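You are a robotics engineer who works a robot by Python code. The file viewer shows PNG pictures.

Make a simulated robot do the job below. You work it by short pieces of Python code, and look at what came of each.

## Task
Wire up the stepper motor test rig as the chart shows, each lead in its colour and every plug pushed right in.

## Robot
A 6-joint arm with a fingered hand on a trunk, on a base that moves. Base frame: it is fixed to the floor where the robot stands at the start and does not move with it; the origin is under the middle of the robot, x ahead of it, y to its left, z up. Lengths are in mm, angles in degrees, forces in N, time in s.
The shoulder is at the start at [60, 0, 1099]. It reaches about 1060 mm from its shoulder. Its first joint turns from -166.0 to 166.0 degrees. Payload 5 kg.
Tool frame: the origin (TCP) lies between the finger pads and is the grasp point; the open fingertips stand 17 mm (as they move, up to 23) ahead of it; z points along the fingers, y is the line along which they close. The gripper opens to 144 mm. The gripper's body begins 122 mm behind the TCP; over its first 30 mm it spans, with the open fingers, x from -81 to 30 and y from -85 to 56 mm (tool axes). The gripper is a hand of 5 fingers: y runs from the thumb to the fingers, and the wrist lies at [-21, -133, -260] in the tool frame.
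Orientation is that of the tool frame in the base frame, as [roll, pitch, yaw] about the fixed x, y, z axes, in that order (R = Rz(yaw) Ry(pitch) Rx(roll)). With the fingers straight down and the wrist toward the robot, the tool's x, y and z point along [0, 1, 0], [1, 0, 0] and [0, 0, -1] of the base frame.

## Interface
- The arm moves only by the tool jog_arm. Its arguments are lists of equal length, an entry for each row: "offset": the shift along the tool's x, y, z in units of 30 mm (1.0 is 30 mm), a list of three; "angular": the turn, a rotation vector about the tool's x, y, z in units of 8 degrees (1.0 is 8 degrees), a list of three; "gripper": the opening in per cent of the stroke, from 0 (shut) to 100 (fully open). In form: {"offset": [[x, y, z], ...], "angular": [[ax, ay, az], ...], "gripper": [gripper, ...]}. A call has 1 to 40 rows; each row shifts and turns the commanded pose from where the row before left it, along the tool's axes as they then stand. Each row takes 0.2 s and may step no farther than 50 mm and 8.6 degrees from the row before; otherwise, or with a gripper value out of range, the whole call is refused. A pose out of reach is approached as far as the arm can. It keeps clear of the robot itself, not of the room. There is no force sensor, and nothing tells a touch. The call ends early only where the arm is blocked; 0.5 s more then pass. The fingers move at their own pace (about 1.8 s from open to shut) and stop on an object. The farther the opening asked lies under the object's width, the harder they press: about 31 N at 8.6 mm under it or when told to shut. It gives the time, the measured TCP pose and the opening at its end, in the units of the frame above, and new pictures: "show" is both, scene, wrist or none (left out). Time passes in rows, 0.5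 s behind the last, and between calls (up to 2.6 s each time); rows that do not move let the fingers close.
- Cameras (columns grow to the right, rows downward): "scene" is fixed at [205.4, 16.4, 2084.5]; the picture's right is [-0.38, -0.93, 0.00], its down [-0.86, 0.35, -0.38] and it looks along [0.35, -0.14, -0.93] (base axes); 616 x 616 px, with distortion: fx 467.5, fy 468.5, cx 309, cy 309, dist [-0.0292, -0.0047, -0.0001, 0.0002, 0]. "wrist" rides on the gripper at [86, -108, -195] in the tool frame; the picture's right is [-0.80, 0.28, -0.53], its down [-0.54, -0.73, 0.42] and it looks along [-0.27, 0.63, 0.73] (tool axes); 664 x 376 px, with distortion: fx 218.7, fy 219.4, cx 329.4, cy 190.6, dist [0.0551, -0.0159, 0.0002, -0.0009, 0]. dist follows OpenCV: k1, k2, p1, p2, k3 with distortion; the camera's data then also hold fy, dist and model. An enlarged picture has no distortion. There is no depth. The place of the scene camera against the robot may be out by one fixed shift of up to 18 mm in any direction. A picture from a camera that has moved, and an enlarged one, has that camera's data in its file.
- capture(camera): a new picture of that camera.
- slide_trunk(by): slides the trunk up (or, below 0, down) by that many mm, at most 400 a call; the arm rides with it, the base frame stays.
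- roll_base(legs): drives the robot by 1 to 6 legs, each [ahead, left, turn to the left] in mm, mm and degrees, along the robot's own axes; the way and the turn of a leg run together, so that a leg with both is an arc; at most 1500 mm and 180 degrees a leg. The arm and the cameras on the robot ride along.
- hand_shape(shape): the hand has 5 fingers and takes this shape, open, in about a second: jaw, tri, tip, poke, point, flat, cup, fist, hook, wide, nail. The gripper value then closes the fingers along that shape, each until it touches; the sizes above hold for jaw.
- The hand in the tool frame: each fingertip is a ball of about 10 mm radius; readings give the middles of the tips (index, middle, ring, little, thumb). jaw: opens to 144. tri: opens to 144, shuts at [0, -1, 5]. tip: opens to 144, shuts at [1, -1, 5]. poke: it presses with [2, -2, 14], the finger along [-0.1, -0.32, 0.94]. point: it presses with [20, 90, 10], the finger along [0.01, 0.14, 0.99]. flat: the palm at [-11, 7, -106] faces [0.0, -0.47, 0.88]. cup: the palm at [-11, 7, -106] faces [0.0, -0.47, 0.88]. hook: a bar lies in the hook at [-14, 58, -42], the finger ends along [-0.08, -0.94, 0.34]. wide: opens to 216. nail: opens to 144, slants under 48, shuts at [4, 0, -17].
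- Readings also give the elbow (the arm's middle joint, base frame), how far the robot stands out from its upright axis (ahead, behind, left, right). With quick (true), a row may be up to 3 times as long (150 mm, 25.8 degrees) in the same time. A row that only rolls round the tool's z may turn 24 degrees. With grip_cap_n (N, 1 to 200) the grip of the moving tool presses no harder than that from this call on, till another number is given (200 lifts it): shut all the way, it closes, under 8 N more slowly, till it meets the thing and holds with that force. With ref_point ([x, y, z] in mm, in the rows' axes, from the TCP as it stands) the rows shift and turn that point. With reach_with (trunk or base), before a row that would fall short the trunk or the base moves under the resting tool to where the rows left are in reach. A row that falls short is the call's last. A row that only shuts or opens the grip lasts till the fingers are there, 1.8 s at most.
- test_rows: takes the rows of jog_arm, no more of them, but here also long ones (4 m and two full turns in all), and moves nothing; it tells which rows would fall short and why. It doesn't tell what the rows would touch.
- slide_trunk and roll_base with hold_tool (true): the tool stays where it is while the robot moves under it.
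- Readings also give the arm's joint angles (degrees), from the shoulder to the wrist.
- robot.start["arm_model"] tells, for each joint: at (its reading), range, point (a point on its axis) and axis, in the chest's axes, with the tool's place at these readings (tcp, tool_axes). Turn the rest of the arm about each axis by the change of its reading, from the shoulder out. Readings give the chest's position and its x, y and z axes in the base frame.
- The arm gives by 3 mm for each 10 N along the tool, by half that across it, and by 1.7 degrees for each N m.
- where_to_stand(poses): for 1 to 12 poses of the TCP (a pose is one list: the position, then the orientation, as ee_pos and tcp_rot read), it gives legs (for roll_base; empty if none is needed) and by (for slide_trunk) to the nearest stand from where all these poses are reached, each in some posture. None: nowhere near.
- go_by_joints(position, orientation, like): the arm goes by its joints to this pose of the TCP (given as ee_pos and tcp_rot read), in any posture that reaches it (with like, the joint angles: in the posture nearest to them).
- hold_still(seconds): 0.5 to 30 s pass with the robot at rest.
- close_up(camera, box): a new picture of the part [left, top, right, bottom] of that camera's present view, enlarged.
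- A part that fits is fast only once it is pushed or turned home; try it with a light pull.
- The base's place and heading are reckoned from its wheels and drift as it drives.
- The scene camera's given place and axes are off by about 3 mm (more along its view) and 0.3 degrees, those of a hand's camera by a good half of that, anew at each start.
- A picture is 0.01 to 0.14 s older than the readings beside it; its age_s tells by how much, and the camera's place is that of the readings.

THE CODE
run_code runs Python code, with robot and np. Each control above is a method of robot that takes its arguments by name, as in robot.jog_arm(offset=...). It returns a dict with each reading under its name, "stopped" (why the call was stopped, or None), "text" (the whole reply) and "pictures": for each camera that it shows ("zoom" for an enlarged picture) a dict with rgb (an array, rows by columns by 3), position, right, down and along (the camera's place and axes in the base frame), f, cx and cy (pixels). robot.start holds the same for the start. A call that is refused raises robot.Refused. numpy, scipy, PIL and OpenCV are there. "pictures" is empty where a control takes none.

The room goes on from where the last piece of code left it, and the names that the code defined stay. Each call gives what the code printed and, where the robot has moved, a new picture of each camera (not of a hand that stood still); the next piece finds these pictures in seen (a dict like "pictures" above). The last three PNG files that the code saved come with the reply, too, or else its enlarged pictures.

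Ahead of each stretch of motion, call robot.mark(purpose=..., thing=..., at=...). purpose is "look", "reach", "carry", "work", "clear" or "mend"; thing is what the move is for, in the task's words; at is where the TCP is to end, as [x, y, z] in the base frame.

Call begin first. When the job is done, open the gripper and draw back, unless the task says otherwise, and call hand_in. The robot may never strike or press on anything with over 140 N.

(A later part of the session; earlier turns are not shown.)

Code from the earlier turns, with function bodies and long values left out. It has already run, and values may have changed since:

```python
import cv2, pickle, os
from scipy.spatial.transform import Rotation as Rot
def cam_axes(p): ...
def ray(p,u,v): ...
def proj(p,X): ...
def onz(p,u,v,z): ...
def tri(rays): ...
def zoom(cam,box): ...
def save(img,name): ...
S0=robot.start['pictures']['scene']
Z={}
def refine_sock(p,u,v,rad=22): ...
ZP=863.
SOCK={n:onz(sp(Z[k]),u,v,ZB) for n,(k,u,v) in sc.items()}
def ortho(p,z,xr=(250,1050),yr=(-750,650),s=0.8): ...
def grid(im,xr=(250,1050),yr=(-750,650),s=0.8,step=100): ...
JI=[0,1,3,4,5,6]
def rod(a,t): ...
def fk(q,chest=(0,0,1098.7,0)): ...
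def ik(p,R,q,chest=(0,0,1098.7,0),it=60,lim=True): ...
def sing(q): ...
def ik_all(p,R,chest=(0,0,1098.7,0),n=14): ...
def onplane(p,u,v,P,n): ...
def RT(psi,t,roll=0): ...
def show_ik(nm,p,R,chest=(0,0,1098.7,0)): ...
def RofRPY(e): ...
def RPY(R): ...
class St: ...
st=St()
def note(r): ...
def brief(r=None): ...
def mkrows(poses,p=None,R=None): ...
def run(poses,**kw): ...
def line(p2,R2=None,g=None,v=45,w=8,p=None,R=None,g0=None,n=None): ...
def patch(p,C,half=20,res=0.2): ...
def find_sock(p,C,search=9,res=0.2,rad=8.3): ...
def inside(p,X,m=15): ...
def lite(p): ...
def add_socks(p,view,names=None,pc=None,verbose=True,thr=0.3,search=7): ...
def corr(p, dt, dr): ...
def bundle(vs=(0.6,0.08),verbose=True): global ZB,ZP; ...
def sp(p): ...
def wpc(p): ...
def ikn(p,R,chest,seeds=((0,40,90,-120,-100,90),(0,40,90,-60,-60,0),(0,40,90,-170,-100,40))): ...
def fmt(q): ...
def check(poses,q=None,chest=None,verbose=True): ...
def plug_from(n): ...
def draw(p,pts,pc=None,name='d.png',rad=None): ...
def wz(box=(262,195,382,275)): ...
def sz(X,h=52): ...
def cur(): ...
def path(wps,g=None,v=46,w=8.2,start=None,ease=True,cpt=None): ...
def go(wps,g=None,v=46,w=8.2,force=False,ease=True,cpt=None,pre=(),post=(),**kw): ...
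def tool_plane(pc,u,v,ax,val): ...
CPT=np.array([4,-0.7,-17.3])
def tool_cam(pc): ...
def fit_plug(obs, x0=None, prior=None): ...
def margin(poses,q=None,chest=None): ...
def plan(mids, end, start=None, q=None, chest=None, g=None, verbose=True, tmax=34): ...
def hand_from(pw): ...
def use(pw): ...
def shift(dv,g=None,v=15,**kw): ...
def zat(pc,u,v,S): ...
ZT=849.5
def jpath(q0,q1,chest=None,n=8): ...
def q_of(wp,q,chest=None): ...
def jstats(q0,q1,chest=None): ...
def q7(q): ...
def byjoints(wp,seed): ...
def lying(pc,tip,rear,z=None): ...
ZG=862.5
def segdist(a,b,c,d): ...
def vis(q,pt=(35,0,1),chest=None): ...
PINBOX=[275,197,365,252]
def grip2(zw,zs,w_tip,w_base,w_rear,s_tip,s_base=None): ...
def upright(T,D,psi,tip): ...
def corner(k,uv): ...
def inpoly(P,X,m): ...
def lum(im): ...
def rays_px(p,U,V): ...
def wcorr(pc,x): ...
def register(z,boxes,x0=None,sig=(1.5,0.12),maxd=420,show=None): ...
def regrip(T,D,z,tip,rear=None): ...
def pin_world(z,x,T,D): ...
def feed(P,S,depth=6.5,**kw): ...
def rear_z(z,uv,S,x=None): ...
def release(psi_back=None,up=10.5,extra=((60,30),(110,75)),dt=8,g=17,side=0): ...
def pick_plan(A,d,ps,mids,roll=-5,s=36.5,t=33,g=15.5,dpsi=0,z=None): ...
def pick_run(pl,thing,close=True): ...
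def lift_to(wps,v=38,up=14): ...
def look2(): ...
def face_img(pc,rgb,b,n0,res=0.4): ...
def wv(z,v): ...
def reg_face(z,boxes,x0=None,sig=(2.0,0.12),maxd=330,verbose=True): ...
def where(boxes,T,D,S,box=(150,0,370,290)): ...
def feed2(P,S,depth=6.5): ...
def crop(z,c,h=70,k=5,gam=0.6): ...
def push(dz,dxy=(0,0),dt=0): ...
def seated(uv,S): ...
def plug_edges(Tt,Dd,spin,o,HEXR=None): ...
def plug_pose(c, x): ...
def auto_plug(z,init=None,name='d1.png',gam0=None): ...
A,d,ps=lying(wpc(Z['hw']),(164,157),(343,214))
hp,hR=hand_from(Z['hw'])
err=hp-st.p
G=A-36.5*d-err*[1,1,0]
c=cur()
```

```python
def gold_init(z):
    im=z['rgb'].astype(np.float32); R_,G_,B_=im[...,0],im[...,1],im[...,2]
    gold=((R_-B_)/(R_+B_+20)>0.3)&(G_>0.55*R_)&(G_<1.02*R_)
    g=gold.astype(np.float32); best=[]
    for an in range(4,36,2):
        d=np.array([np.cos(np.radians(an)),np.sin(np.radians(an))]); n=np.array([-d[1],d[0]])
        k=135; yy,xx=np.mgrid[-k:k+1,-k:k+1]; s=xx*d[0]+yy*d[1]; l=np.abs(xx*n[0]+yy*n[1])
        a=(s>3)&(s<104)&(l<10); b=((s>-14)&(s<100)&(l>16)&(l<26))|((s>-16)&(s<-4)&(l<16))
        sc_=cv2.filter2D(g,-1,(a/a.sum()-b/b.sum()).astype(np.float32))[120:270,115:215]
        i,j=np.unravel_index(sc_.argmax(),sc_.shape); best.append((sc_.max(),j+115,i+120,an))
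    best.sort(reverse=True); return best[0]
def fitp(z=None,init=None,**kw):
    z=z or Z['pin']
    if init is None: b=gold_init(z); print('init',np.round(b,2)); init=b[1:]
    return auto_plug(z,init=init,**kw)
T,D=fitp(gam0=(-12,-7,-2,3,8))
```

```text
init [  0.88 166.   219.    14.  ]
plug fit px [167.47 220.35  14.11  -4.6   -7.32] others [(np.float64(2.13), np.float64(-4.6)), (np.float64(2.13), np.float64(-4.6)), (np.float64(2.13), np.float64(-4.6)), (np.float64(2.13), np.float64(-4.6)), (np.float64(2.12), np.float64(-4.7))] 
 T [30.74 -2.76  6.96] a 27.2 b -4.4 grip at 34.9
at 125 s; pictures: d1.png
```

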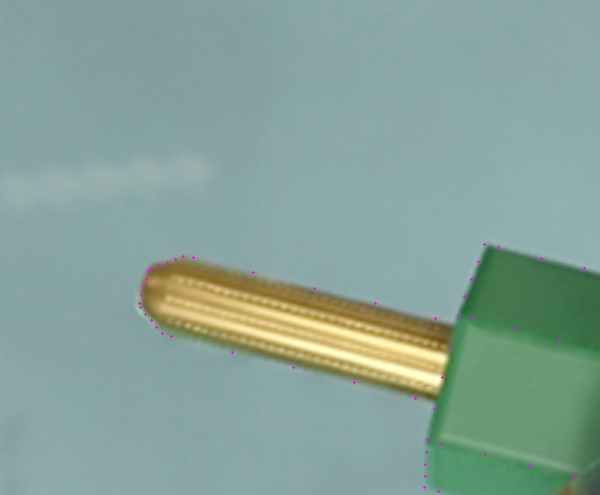

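```python
FBOX=(130,0,370,330)
def carry(S,psi,mids,T,D,hover=11,v=44,pre=26,front=14):
    e=upright(T,D,psi,S+[0,0,hover]); f=e.copy(); hh=np.array([np.cos(np.radians(psi)),np.sin(np.radians(psi)),0]); f[:3]+=front*hh+[0,0,pre]
    wps=plan(mids,f); assert wps is not None
    p1,_=path(wps,v=v); m=e.copy(); m[2]+=6
    p2,end=path([m,e],start=f,v=11,ease=False); p2=p2[:-1]+line(p2[-1][0],p=p2[-2][0],R=p2[-1][1],n=2)
    ok,Q=check(p1+p2); assert ok
    r=run(p1+p2+[p2[-1]]); st.psi,st.t,st.roll=end[3:]; return r
def measure(S,boxes,init=None,gam0=(-8,-2,3,8),name='d1.png'):
    global T,D
    Z['pin']=zoom('wrist',PINBOX); Z['wf']=zoom('wrist',FBOX); st.xf=reg_face(Z['wf'],boxes)
    T,D=fitp(init=init,gam0=gam0,name=name)
    P,Dw=pin_world(Z['pin'],st.xf,T,D); print('tip - socket',P-S,'dir',Dw,'hand-cmd',hand_from(Z['pin'])[0]-st.p)
    return P,Dw
S=SOCK['A1']
r=carry(S,153,[[560,-110,1005],[710,0,1020]],T,D)
P,Dw=measure(S,['drv','met'])
save(Z['pin']['rgb'],'d2.png'); save(zoom('scene',[200,230,400,430])['rgb'],'d3.png')
```

```text
margin 10.6 rows 14 (1.8, 0.6) q end [  3.  28. 113. -19. -42. -39.]
rows 18 ok True maxerr 0.0 min [   3.   10.   96. -124. -105.  -40.] max [ 33.  33. 120. -18. -38.  91.] end [  4.  33. 110. -18. -44. -40.] sing 65 maxstep 21
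t 129.1 stop None pos [825.1, -10.1, 944.2] err [ 0.51 -0.96  3.  ] rot err [ 0.    0.12 -0.06] w 0.2 q [4.0, 33.0, 110.0, -19.0, -43.0, -40.0] tips [4.5, 9.1, -14.1] [4.2, -14.2, -17.1]
face [-0.61  0.01  0.7  -0.01  0.04 -0.  ] sd [0.1  0.21 0.12] ['drv ncc 0.98', 'met ncc 0.99']
init [  0.66 177.   173.    30.  ]
plug fit px [176.15 176.21  26.04   4.06  -0.59] others [(np.float64(2.13), np.float64(4.1)), (np.float64(2.13), np.float64(4.1)), (np.float64(2.13), np.float64(4.0)), (np.float64(2.13), np.float64(4.3)), (np.float64(2.12), np.float64(3.9))] 
 T [34.17  0.58  0.18] a 13.8 b 1.8 grip at 33.5
tip - socket [-4.39  5.19 13.27] dir [-0.16  0.2  -0.97] hand-cmd [ 1.58 -1.26  1.37]
at 129 s; pictures: scene, wrist, d1.png, d2.png, d3.png
```

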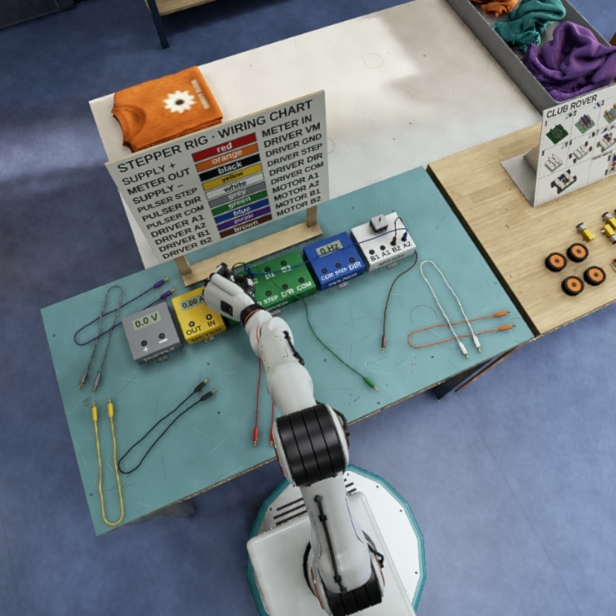

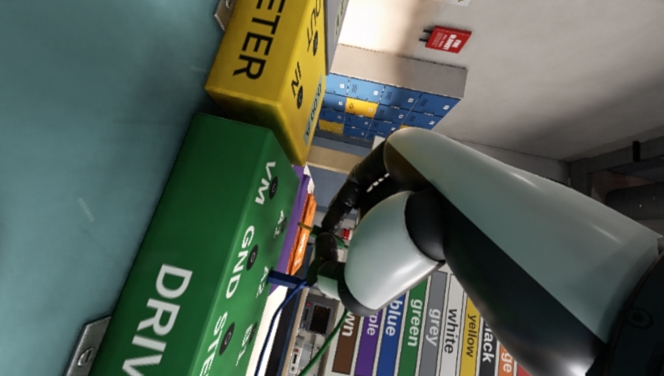

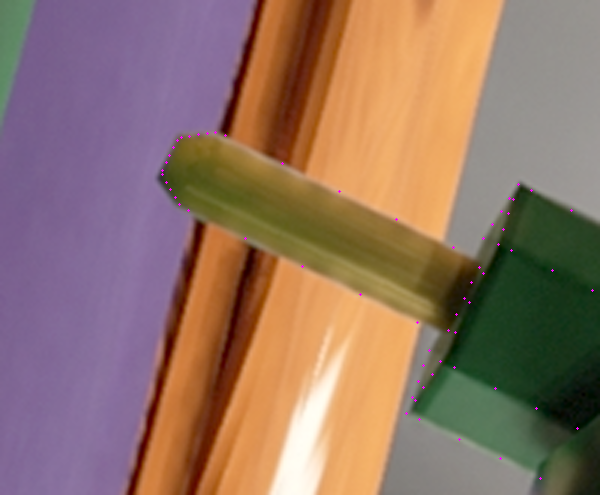

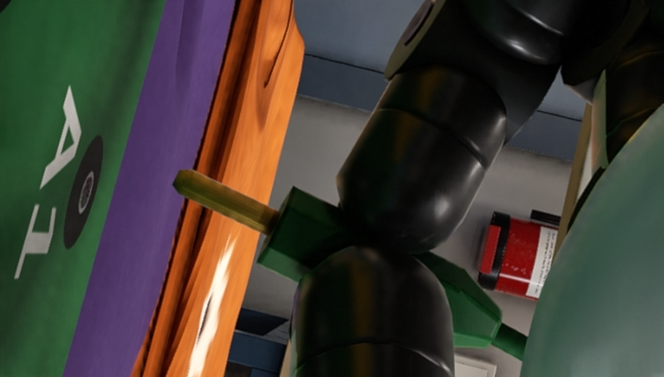

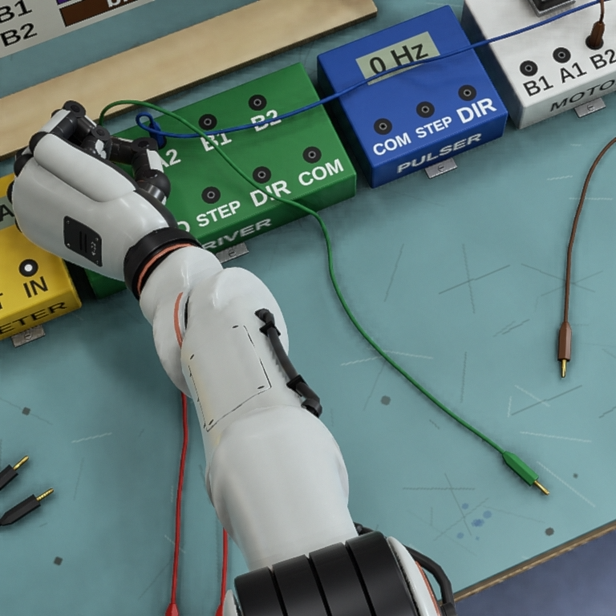

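```python
def true_hand():
    p,R=hand_from(Z['pin']); c=wpc(Z['pin'])['position']; Rr=Rot.from_rotvec(np.radians(st.xf[3:])).as_matrix(); return c+st.xf[:3]+Rr@(p-c),Rr@R
def reaim(S,psi,hover=4):
    p,R=true_hand(); err=(p+R@CPT)-(st.p+st.R@CPT); e=upright(T,D,psi,S+[0,0,hover]); e[:3]-=err
    return go([e],v=6,w=5,ease=False,post=[st.g])
r=reaim(S,153,5)
P,Dw=measure(S,['drv','met'],init=st.fit[:3],gam0=(2,6))
```

```text
t 130.2 stop None pos [824.3, -6.6, 936.7] err [0.52 1.28 0.89] rot err [ 0.04  0.15 -0.28] w 0.2 q [1.0, 36.0, 113.0, -0.0, -56.0, -60.0] tips [4.5, 9.1, -14.1] [4.2, -14.2, -17.1]
face [-1.36 -0.93  1.1   0.    0.04 -0.01] sd [0.08 0.18 0.13] ['drv ncc 0.98', 'met ncc 0.98']
plug fit px [176.41 176.14  25.98   3.33  -2.38] others [(np.float64(2.2), np.float64(3.3)), (np.float64(2.2), np.float64(3.3)), (np.float64(2.2), np.float64(3.3)), (np.float64(2.2), np.float64(3.4)), (np.float64(2.2), np.float64(3.3))] 
 T [34.05  0.79  0.52] a 14.5 b 2.1 grip at 33.6
tip - socket [-0.54  1.21  3.89] dir [ 0.01 -0.   -1.  ] hand-cmd [ 1.48  0.89 -0.13]
at 130 s; pictures: scene, wrist, d1.png
```

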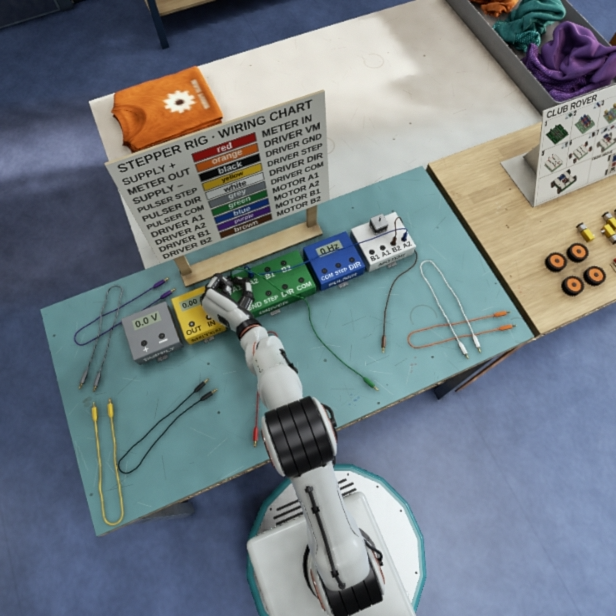

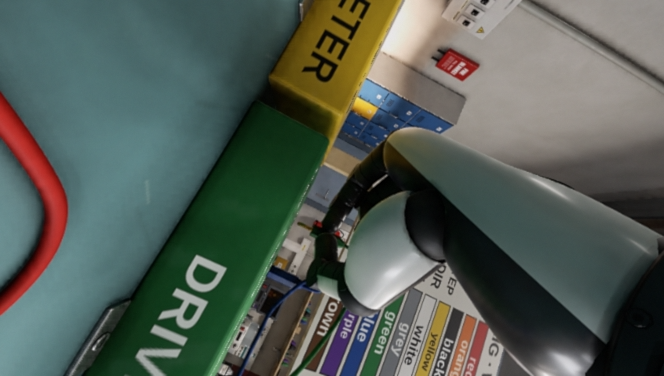

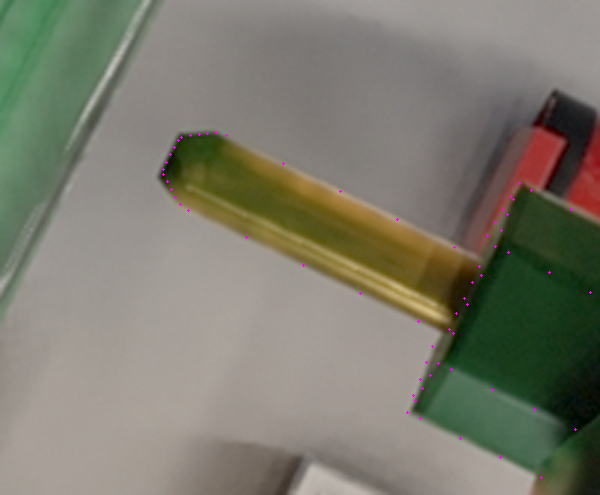

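```python
def nominal(S,boxes):
    Z['pin']=zoom('wrist',PINBOX); Z['wf']=zoom('wrist',FBOX); x=reg_face(Z['wf'],boxes,verbose=False); st.xf=np.zeros(6) if x is None else x
    P,Dw=pin_world(Z['pin'],st.xf,T,D); e=hand_from(Z['pin'])[0]-st.p; print('nominal tip',P-S,'hand-cmd',e); return P-S,e
def insert(P,S,boxes,thing,dt=None,bias=(0,0)):
    robot.mark(purpose='work',thing=thing,at=[float(v) for v in st.p+(S-P)-[0,0,18]])
    feed2(P,S+np.r_[bias,0]); d,e=nominal(S,boxes)
    if d[2]>-4.2:
        print('NOT ENTERED'); return False
    if dt is None: dt=max(0,-73.5-st.t)
    push(28+d[2],-0.5*np.clip(d[:2],-2,2),dt); d,e=nominal(S,boxes); save(Z['pin']['rgb'],'d1.png')
    pc=wcorr(wpc(Z['pin']),st.xf); print('rear px if home',proj(pc,S+[0,0,36])[0].round(),'1 mm short',proj(pc,S+[0,0,37])[0].round(),'cam z %.0f'%pc['position'][2])
    return True
ok=insert(P,S,['drv','met'],'push the green plug into DRIVER A1')
```

```text
t 131.5 stop None pos [824.9, -8.6, 927.5] err [0.58 0.5  2.09] rot err [ 0.04  0.15 -0.28] w 0.2 q [1.0, 38.0, 113.0, 0.0, -57.0, -60.0] tips [4.5, 9.1, -14.1] [4.2, -14.2, -17.1]
nominal tip [ 0.8  -0.21 -5.43] hand-cmd [ 0.94 -0.46  2.89]
t 133.3 stop None pos [826.6, -8.1, 913.4] err [ 2.72  0.9  11.38] rot err [ 0.09 -0.67  0.01] w 0.2 q [2.0, 39.0, 111.0, -2.0, -56.0, -58.0] tips [4.3, 9.8, -15.4] [1.6, -13.7, -18.2]
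nominal tip [  1.49   0.12 -19.14] hand-cmd [ 2.93 -0.66 11.14]
rear px if home [516. 333.] 1 mm short [522. 336.] cam z 887
at 133 s; pictures: scene, wrist, d1.png
```

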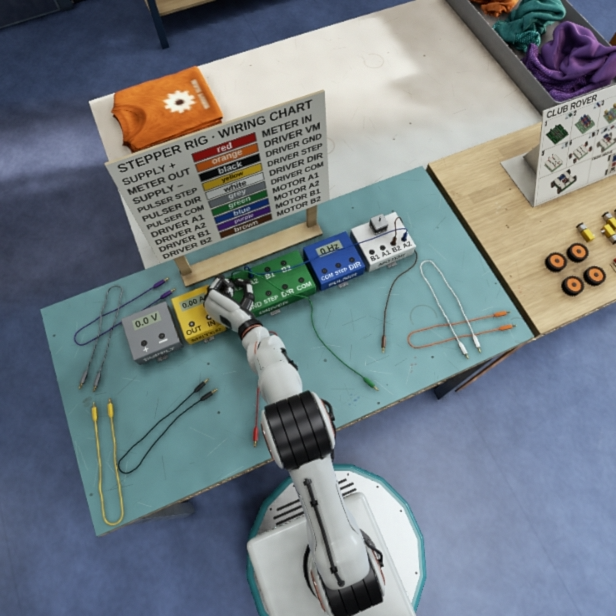

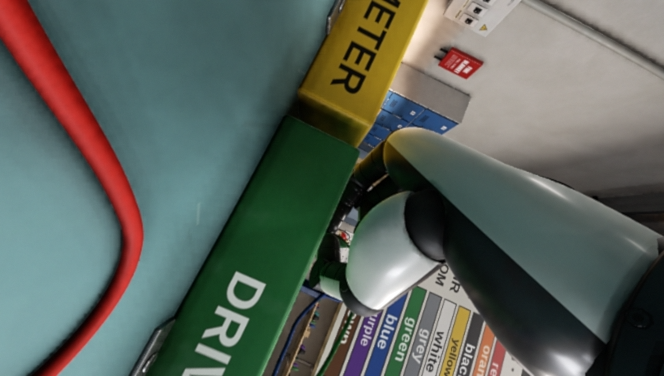

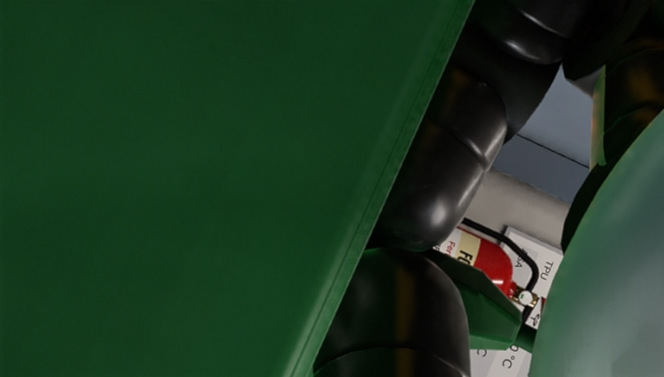

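```python
def check_seat(names,boxes,box=(215,180,335,290)):
    Z['wf']=zoom('wrist',FBOX); x=reg_face(Z['wf'],boxes,verbose=False); x=np.zeros(6) if x is None else x
    uv=proj(wcorr(wpc(robot.capture(camera='wrist')['pictures']['wrist']),x),[SOCK[n]+[0,0,18] for n in names]).mean(0); h=26+10*(len(names)>1)
    Z['a']=zoom('wrist',[max(0,uv[0]-h*1.76),max(0,uv[1]-h),min(664,uv[0]+h*1.76),min(376,uv[1]+h)]); z=dict(Z['a']); z['rgb']=(255*(z['rgb']/255.)**0.7).astype(np.uint8)
    draw(z,[SOCK[n]+[0,0,k] for n in names for k in (0,36)],wcorr(wpc(z),x),'d1.png')
robot.mark(purpose='clear',thing='green plug in DRIVER A1',at=[730,30,995])
r=release(up=11)
check_seat(['A1','A2'],['drv','met'])
Z['s1']=zoom('scene',[320,330,424,434]); save(Z['s1']['rgb'],'d2.png'); save(zoom('scene',[210,220,410,420])['rgb'],'d3.png')
```

```text
t 136.0 stop None pos [722.7, 42.5, 985.1] err [-2.9   1.38  0.02] rot err [ 0.06 -0.15 -0.13] w 25.2 q [-4.0, 16.0, 130.0, -3.0, -43.0, -55.0] tips [4.2, 23.3, -15.5] [3.4, -23.8, -17.5]
at 136 s; pictures: scene, wrist, d1.png, d2.png, d3.png
```

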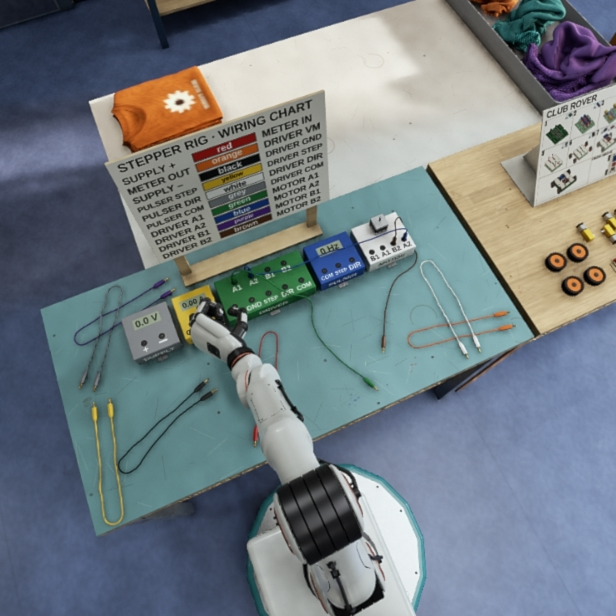

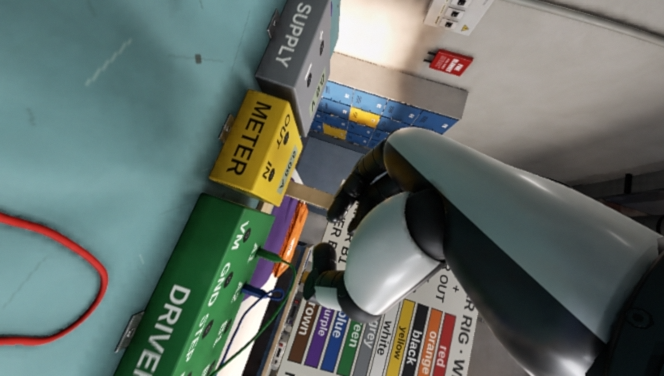

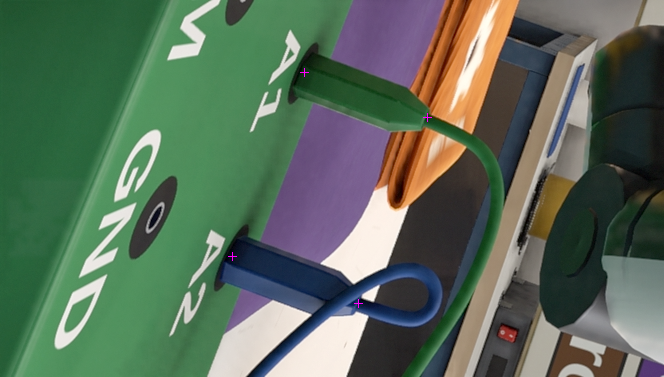

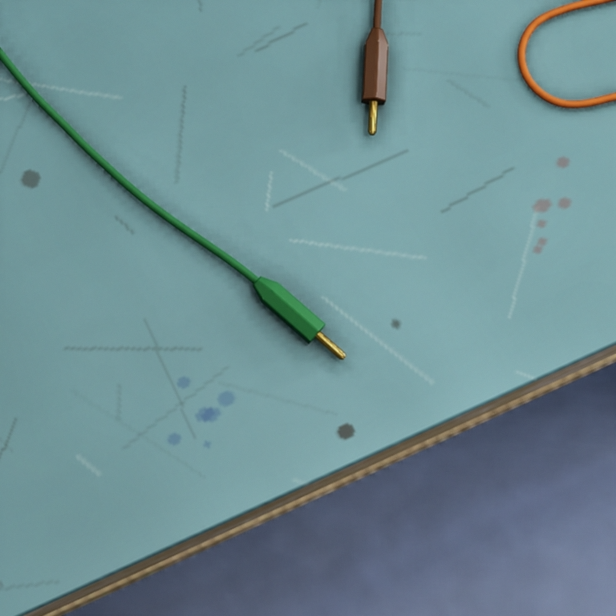

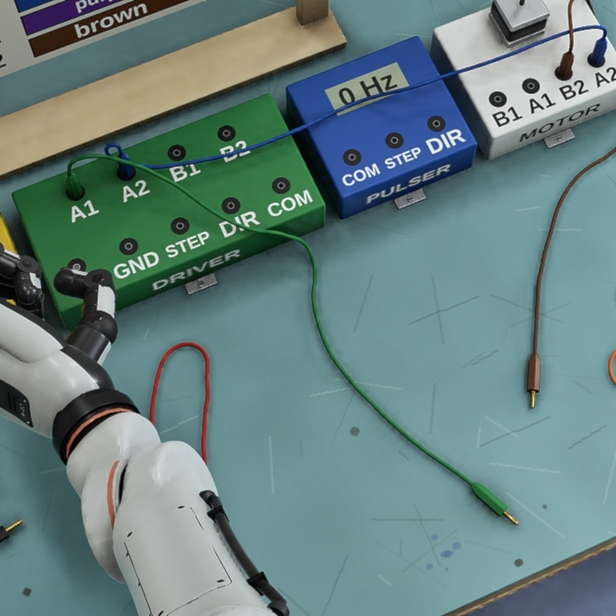

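```python
A,d,ps=lying(sp(Z['s1']),(345,358),(258,281))
pl=pick_plan(A,d,ps,[[600,-60,1020],[470,-190,970]],roll=-3,s=37.5)
r=pick_run(pl,'green lead, second plug')
robot.mark(purpose='carry',thing='green lead, second plug, to MOTOR A1',at=[768,-445,920])
c=cur(); r=lift_to([[c[0]+28,c[1]-18,c[2]+55,c[3]-8,22,0]],v=24)
Z['pin']=zoom('wrist',PINBOX); T,D=fitp(gam0=(-5,0,5),name=None); save(Z['pin']['rgb'],'d1.png')
```

```text
tip [ 392.38 -259.03  854.5 ] psi 204.5 len 51.7
margin 8.8 rows 17 (0.5, 2) q end [  29.   49.   78. -131. -130.   94.]
rows 22 ok True maxerr 0.0 min [   1.   10.   77. -134. -130.  -46.] max [ 37.  53. 132. -18. -44.  94.] end [  29.   53.   77. -134. -125.   90.] sing 74 maxstep 23
t 142.4 stop None pos [419.5, -245.0, 846.8] err [-0.83 -0.43  0.93] rot err [ 0.1   0.22 -0.15] w 3.3 q [29.0, 52.0, 78.0, -134.0, -124.0, 90.0] tips [5.5, 11.0, -15.3] [2.4, -14.9, -17.9]
rows 6 ok True maxerr 0.0 min [  29.   46.   77. -134. -126.   88.] max [  34.   52.   78. -128. -123.   91.] end [  34.   46.   77. -128. -123.   88.] sing 82 maxstep 2
t 144.2 stop None pos [453.0, -261.3, 898.4] err [ 1.35  0.31 -1.56] rot err [ 0.36  0.11 -0.03] w 3.3 q [33.0, 46.0, 77.0, -128.0, -123.0, 88.0] tips [5.5, 11.0, -15.3] [2.4, -14.9, -17.9]
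init [  0.72 159.   204.    16.  ]
plug fit px [159.38 205.18  16.19  -3.22  -4.1 ] others [(np.float64(2.27), np.float64(-3.2)), (np.float64(2.27), np.float64(-3.2)), (np.float64(2.27), np.float64(-3.3)), (np.float64(2.19), np.float64(0.0)), (np.float64(2.19), np.float64(0.0))] 
 T [33.09 -1.77  6.06] a 24.6 b -3.5 grip at 36.2
at 144 s; pictures: scene, wrist, d1.png
```

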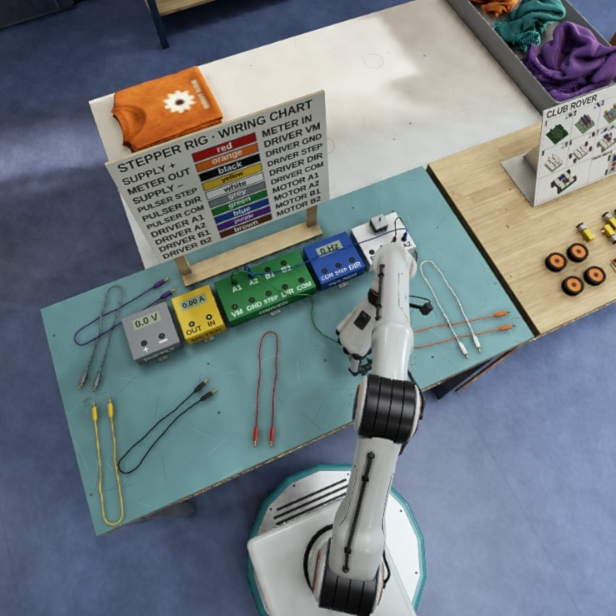

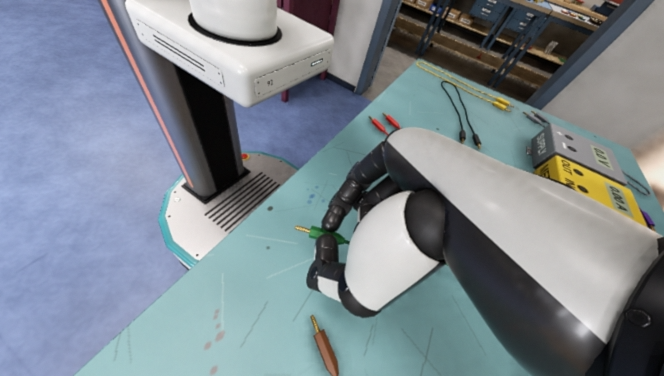

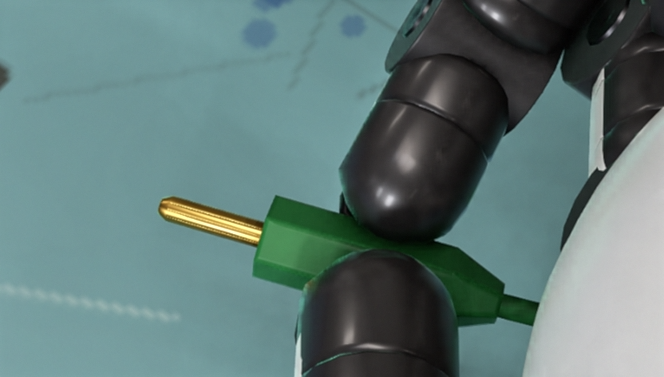

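```python
def settled(T,D,a=13.5):
    L=(T-CPT)@D; Dn=np.array([np.cos(np.radians(a)),0,np.sin(np.radians(a))]); return np.array([1.9,0.2,-8.6])+L*Dn,Dn
S=SOCK['MA1']
r=carry(S,148,[[570,-330,985],[720,-410,1020]],*settled(T,D),hover=9,front=4)
P,Dw=measure(S,['mot','pul'])
save(zoom('scene',[220,200,430,410])['rgb'],'d3.png')
```

```text
margin 16.3 rows 15 (1, 1) q end [ 45.  46.  89. -50. -65. -22.]
rows 19 ok True maxerr 0.0 min [  35.   38.   72. -126. -122.  -24.] max [ 48.  50.  89. -49. -64.  86.] end [ 45.  50.  88. -49. -66. -24.] sing 80 maxstep 16
t 148.4 stop None pos [766.9, -445.7, 944.0] err [-0.23 -0.32 -0.57] rot err [0.04 0.33 0.12] w 2.3 q [45.0, 49.0, 88.0, -49.0, -66.0, -24.0] tips [4.9, 9.9, -16.5] [4.2, -13.6, -17.5]
face [ 0.47 -0.55  1.31  0.09  0.19  0.02] sd [0.06 0.13 0.09] ['mot ncc 0.98', 'pul ncc 1.00']
init [  1. 169. 173.  26.]
plug fit px [166.51 172.28  24.11   5.85  -3.18] others [(np.float64(2.5), np.float64(5.8)), (np.float64(2.5), np.float64(5.8)), (np.float64(2.5), np.float64(5.8)), (np.float64(2.41), np.float64(6.4)), (np.float64(2.36), np.float64(2.0))] 
 T [35.92 -0.07 -0.52] a 12.8 b -0.9 grip at 34.8
tip - socket [-0.24 -1.59 10.01] dir [-0.03 -0.   -1.  ] hand-cmd [-0.32 -0.93 -0.79]
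at 148 s; pictures: scene, wrist, d1.png, d3.png
```

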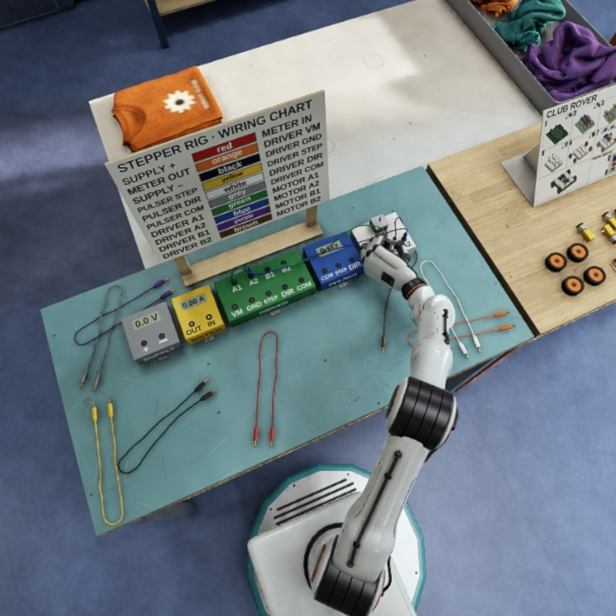

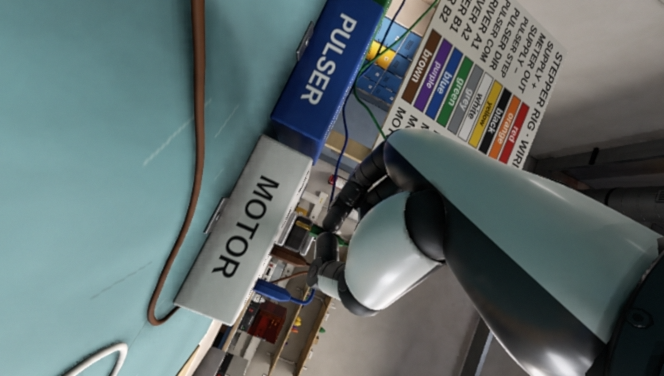

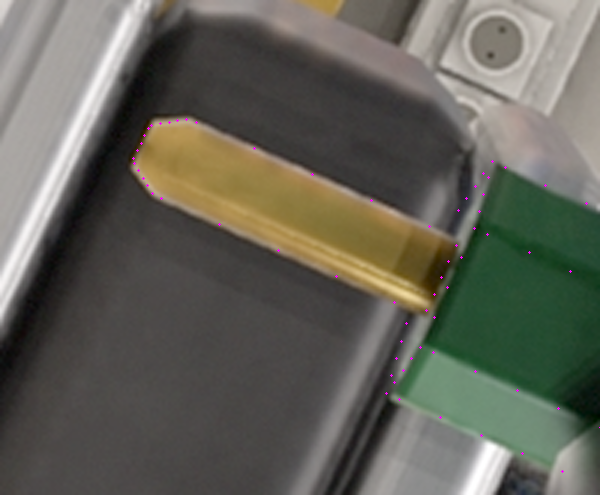

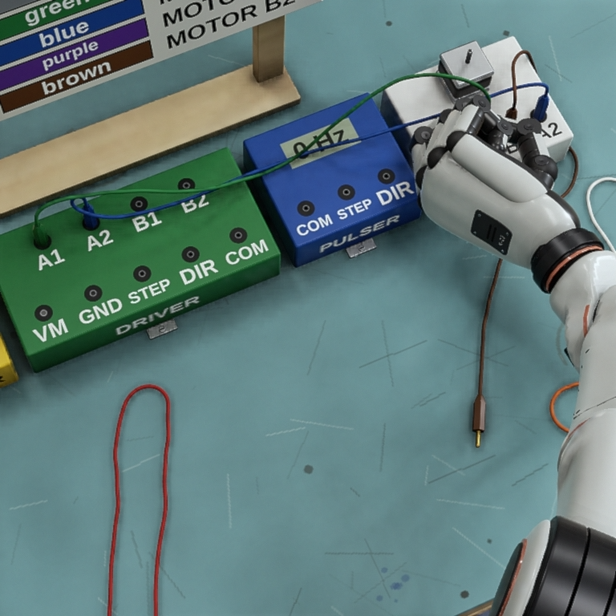

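```python
ok=insert(P,S,['mot','pul'],'push the green plug into MOTOR A1')
```

```text
t 150.1 stop None pos [766.8, -444.7, 928.6] err [-0.57 -0.91  0.54] rot err [0.19 0.35 0.2 ] w 2.5 q [45.0, 51.0, 87.0, -48.0, -66.0, -25.0] tips [4.9, 9.9, -16.5] [4.2, -13.6, -17.5]
nominal tip [-0.03 -0.95 -5.21] hand-cmd [-0.12 -2.59  1.02]
t 152.0 stop None pos [767.2, -445.5, 914.9] err [-0.15 -2.21 10.56] rot err [ 0.08 -0.4   0.16] w 1.1 q [45.0, 52.0, 86.0, -50.0, -64.0, -23.0] tips [5.9, 10.8, -15.2] [0.4, -13.5, -18.0]
nominal tip [ -0.37  -0.02 -18.52] hand-cmd [ 0.06 -1.17  8.54]
rear px if home [507. 316.] 1 mm short [513. 319.] cam z 887
at 152 s; pictures: scene, wrist, d1.png
```

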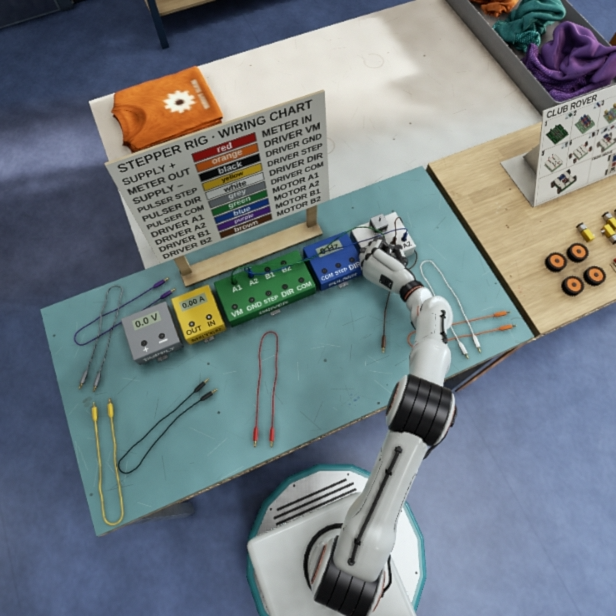

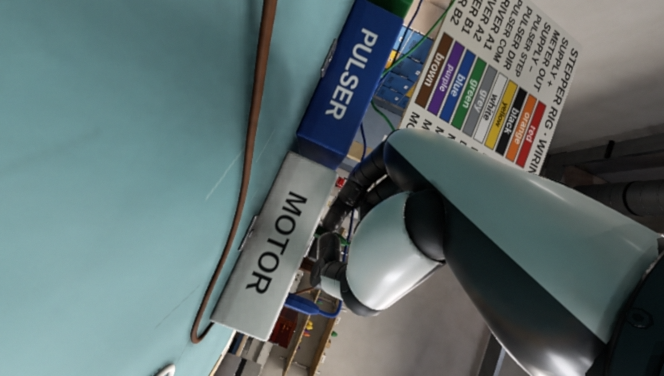

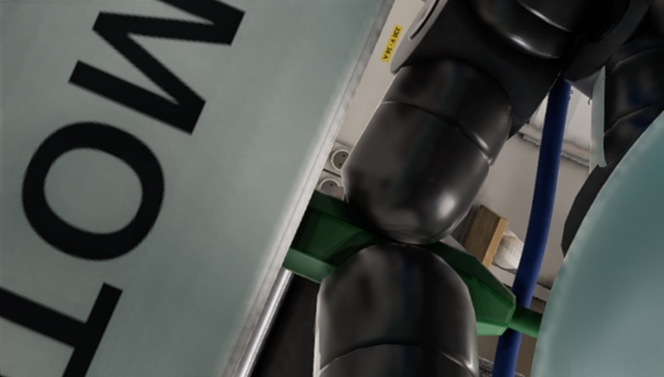

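```python
robot.mark(purpose='clear',thing='green plug in MOTOR A1',at=[675,-385,995])
r=release(up=9.5)
check_seat(['MA1','MB2'],['mot','pul'])
Z['s1']=zoom('scene',[55,270,195,410]); save(Z['s1']['rgb'],'d2.png'); save(zoom('scene',[220,200,430,410])['rgb'],'d3.png')
```

```text
t 154.8 stop None pos [671.8, -385.6, 984.1] err [-1.99 -0.77 -1.78] rot err [ 0.02  0.11 -0.09] w 25.4 q [47.0, 29.0, 108.0, -61.0, -61.0, -14.0] tips [4.3, 24.2, -16.1] [3.0, -24.2, -17.5]
at 155 s; pictures: scene, wrist, d1.png, d2.png, d3.png
```

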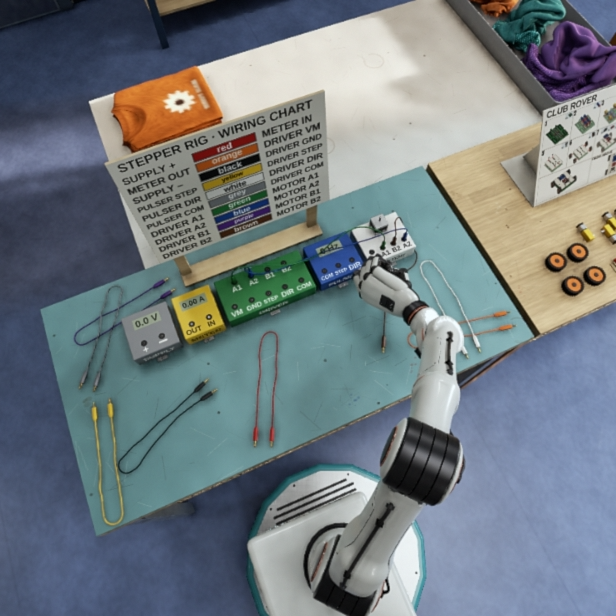

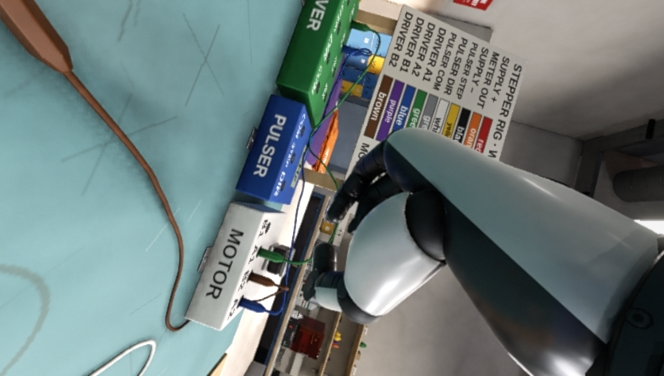

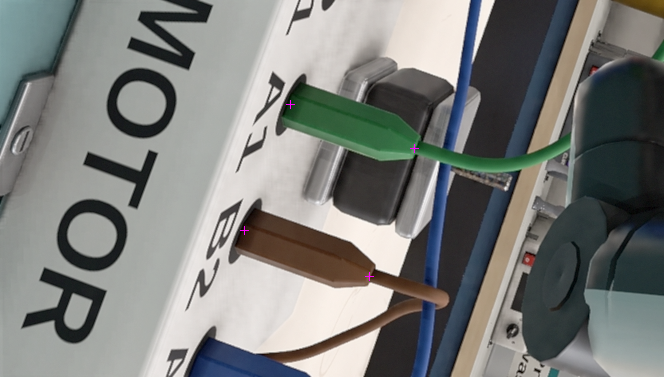

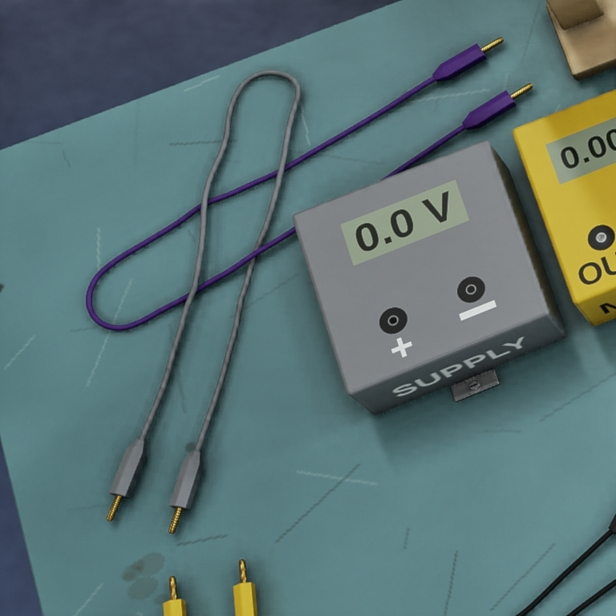

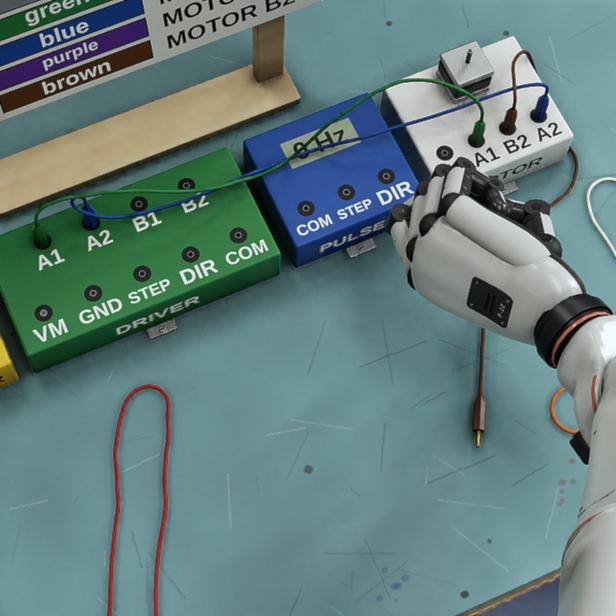

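```python
Z['s_gp2']=Z['s1']
Ag,dg,psg=lying(sp(Z['s1']),(109.5,520),(143,438)); lying(sp(Z['s1']),(172,533),(197,449))
Ap,dp,psp=lying(sp(Z['s1']),(503,39),(435,78)); lying(sp(Z['s1']),(533,85),(465,124))
print('crossing',onz(sp(Z['s1']),255,252,ZP),'table corner',onz(sp(S0),40,310,ZT),onz(sp(S0),97,536,ZT))
def allq(wp,chest):
    R=RT(*wp[3:]); s=ik_all(np.array(wp[:3],float)-R@CPT,R,chest,n=10); s=[q for q in s if q[2]>0 and abs(q[1])<118 and abs(q[0])<110]
    return ' '.join(str(np.round(q[2:]).astype(int).tolist()).replace(' ','') for q in sorted(s,key=lambda q:q[4])) or '--'
Gg=Ag-36.5*dg; Gp=Ap-36.5*dp
W={'gry1':[*Gg[:2],ZG,psg,25,8],'gry top':[830,380,1470,170,-70,0],'pur1 B':[*Gp[:2],ZG,psp-180,-20,0],'pur1 B-30':[*Gp[:2],ZG,psp-180,-30,0],'pur top':[850,330,1470,150,-70,0],'stage':[420,-100,ZG,180,25,0],'B1':[*SOCK['B1'][:2],920,200,-77,0],'B2':[*SOCK['B2'][:2],920,200,-77,0],'MB1':[*SOCK['MB1'][:2],920,148,-77,0]}
for k,w in W.items(): print(k,' | '.join('%d: '%y+allq(w,(0,y,1098.7,0)) for y in (0,120,240,360)))
```

```text
tip [699.49 481.49 854.5 ] psi 145.4 len 53.1
tip [676.86 447.6  854.5 ] psi 150.9 len 53.3
tip [926.52 166.47 854.5 ] psi 282.2 len 51.5
tip [885.62 157.25 854.5 ] psi 281.8 len 51.0
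crossing [838.77 357.77 854.5 ] table corner [973.52 542.87 849.5 ] [328.61 521.52 849.5 ]
gry1 0: -- | 120: [44,-119,-76,154] [44,19,76,-69] | 240: [54,-117,-79,145] [54,18,79,-80] | 360: [54,-116,-85,140] [54,14,86,-90]
gry top 0: -- | 120: [47,-151,-43,95] [47,7,43,-107] | 240: [55,-131,-47,78] [55,25,47,-127] | 360: [54,-115,-57,68] [54,35,57,-142]
pur1 B 0: [35,162,-47,-151] [35,-43,47,4] | 120: [51,161,-35,-161] [50,-37,35,1] | 240: [54,170,-29,-179] [54,-25,29,-14] | 360: [49,-175,-30,161] [49,-11,30,-35]
pur1 B-30 0: [31,152,-53,-145] [31,-57,53,7] | 120: [51,143,-39,-148] [51,-56,39,12] | 240: [57,144,-29,-159] [57,-51,29,6] | 360: [55,156,-24,-179] [55,-36,24,-11]
pur top 0: -- | 120: [40,173,-45,132] [40,-31,45,-71] | 240: [52,-170,-39,113] [52,-10,39,-87] | 360: [54,-148,-41,92] [54,11,41,-109]
stage 0: [103,-128,-95,89] [103,-5,95,-149] | 120: [89,-130,-106,89] [89,-17,106,-158] | 240: [68,-126,-122,94] [68,-31,122,-171] | 360: --
B1 0: [70,-66,-96,-3] [70,56,96,119] | 120: [45,-67,-107,13] [45,45,107,125] | 240: -- | 360: --
B2 0: [61,-67,-100,3] [61,51,100,121] | 120: [18,-64,-115,29] [18,40,115,133] [6,40,116,138] | 240: -- | 360: --
MB1 0: [91,-44,-66,-30] [90,100,66,114] | 120: [67,-57,-67,-14] [67,86,67,129] | 240: -- | 360: --
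at 155 s; pictures: none, as the robot has not moved
```

```python
OFF=dict(R=np.eye(3),t=np.zeros(3))   # believed -> true
def fixpic(p):
    q=dict(p); q['position']=OFF['R']@np.array(p['position'],float)+OFF['t']
    for k in ('right','down','along'): q[k]=OFF['R']@np.array(p[k],float)
    return q
def zoom(cam,box):
    z=robot.close_up(camera=cam,box=[int(round(b)) for b in box])['pictures']['zoom']
    return fixpic(z) if cam=='wrist' else z
def wristpic(): return fixpic(robot.capture(camera='wrist')['pictures']['wrist'])
def note(r):
    st.last=r; st.mp=OFF['R']@np.array(r['ee_pos'],float)+OFF['t']; st.mR=OFF['R']@RofRPY(r['tcp_rot']); st.q=np.array(r['joint angles'])[JI]
    c=OFF['R']@np.array(r['chest position'])+OFF['t']; ax=OFF['R']@np.array(r['chest axes'][0]); st.chest=(c[0],c[1],c[2],np.degrees(np.arctan2(ax[1],ax[0])))
def byjoints(wp,seed):
    wp=list(wp)+[0]*(6-len(wp)); R=RT(*wp[3:]); p=np.array(wp[:3],float)-R@CPT; q1=q_of(wp,seed); print('joint move',st.q,'->',q1.round(),{k:int(v) for k,v in jstats(st.q,q1).items()})
    r=robot.go_by_joints(position=(OFF['R'].T@(p-OFF['t'])).tolist(),orientation=RPY(OFF['R'].T@R).tolist(),like=q7(q1)); note(r); st.p,st.R=p,R; st.psi,st.t,st.roll=wp[3:]; brief(r); return r
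def check_seat(names,boxes,box=None):
    Z['wf']=zoom('wrist',FBOX); x=reg_face(Z['wf'],boxes,verbose=False); x=np.zeros(6) if x is None else x
    uv=proj(wcorr(wpc(wristpic()),x),[SOCK[n]+[0,0,18] for n in names]).mean(0); h=26+10*(len(names)>1)
    Z['a']=zoom('wrist',[max(0,uv[0]-h*1.76),max(0,uv[1]-h),min(664,uv[0]+h*1.76),min(376,uv[1]+h)]); z=dict(Z['a']); z['rgb']=(255*(z['rgb']/255.)**0.7).astype(np.uint8)
    draw(z,[SOCK[n]+[0,0,k] for n in names for k in (0,36)],wcorr(wpc(z),x),'d1.png')
robot.mark(purpose='reach',thing='grey lead, which lies across the purple one',at=[727,459,848])
before=st.last; r=robot.roll_base(legs=[[0,100,0]]); note(r); print(r['text']); print(before['robot x, y, heading'],before['chest position'],before['ee_pos'],st.p)
Z['wf']=zoom('wrist',(130,0,370,376)); x=reg_face(Z['wf'],['drv','pul','mot'],sig=(6,0.4)); x2=reg_face(Z['wf'],['drv','pul','mot'],x0=x,sig=(6,0.4))
```

```text
time_s: 156.1
ee_pos: [672.5, -290.1, 984.2]
tcp_rot: [-179.9, 65.4, 148.0]
gripper_width: 25.4
shape: nail
fingertips: [[4.3, 24.2, -16.1], [-13.4, -6.2, -67.1], [-35.1, -10.7, -78.6], [-52.4, -11.5, -88.1], [3.0, -24.2, -17.5]]
joint angles: [47.2, 29.1, 0.0, 108.3, -60.6, -61.1, -13.9]
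elbow: [200.4, -54.5, 1388.5]
trunk travel left (down, up): [-508.0, 82.0]
robot x, y, heading: [-2.2, 95.8, 0.2]
stands out: [695.0, 319.0, 319.0, 437.0]
chest position: [0.3, 94.8, 1098.0]
chest axes: [[1.0, 0.0007, -0.0009], [-0.0007, 1.0, 0.0013], [0.0009, -0.0013, 1.0]]
[-0.4, -2.3, -0.1] [0.7, 0.1, 1100.0] [671.8, -385.6, 984.1] [ 673.79 -384.83  985.88]
face [ 0.24  1.9  -0.09  0.04  0.07  0.03] sd [0.28 0.81 0.19] ['drv ncc 0.97', 'pul ncc 0.99']
face [ 0.37  1.88 -0.03  0.04  0.09  0.04] sd [0.28 0.83 0.19] ['drv ncc 0.97', 'pul ncc 0.99']
at 156 s; pictures: scene, wrist, 271_zoom.png
```

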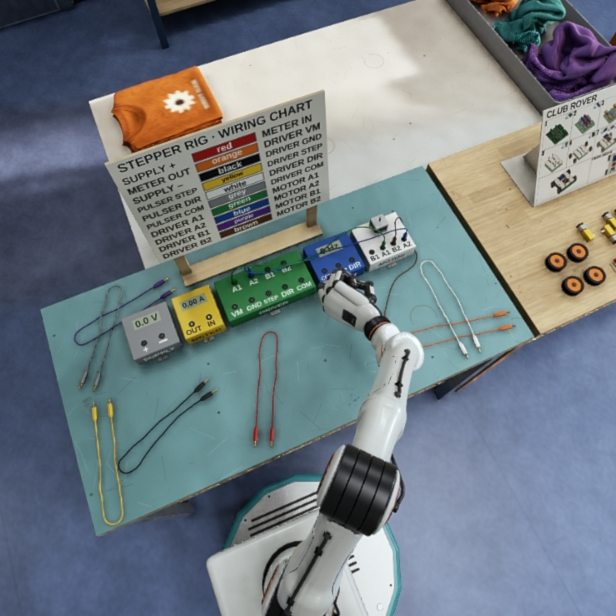

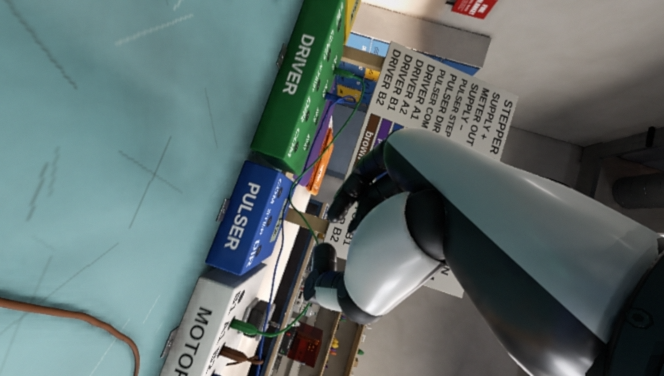

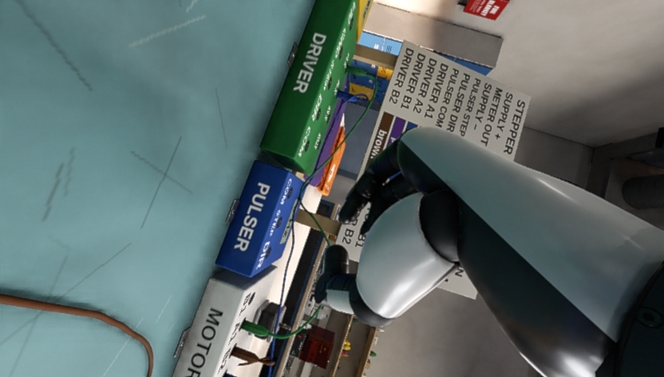

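```python
OFF['t']=np.array([0.3,1.5,0]); note(st.last); st.p=st.p+[0.5,96.8,0]
Z['s1']=zoom('scene',[55,345,159,449])
A,d,ps=lying(sp(Z['s1']),(148.5,261),(190,153))
pl=pick_plan(A,d,ps,[[610,0,1040],[670,340,1000]],roll=8,t=25,z=ZG+0.5,s=37.5)
r=pick_run(pl,'grey lead, which lies across the purple one',close=False)
```

```text
tip [698.99 481.5  854.5 ] psi 146.7 len 52.0
margin 11.6 rows 19 (1, 1) q end [ -16.   68.   38. -118.  -81.  160.]
rows 24 ok True maxerr 0.0 min [ -16.    1.   38. -135.  -81.  -11.] max [ 46.  70. 122. -64. -38. 160.] end [ -16.   70.   38. -119.  -78.  157.] sing 43 maxstep 15
t 161.3 stop None pos [727.1, 462.5, 847.7] err [1.08 2.49 2.  ] rot err [ 0.07 -0.23 -0.03] w 22.1 q [-16.0, 70.0, 38.0, -119.0, -78.0, 157.0] tips [3.9, 19.9, -16.4] [4.5, -22.9, -17.6]
at 161 s; pictures: scene, wrist, 273_zoom.png, 275_zoom.png
```

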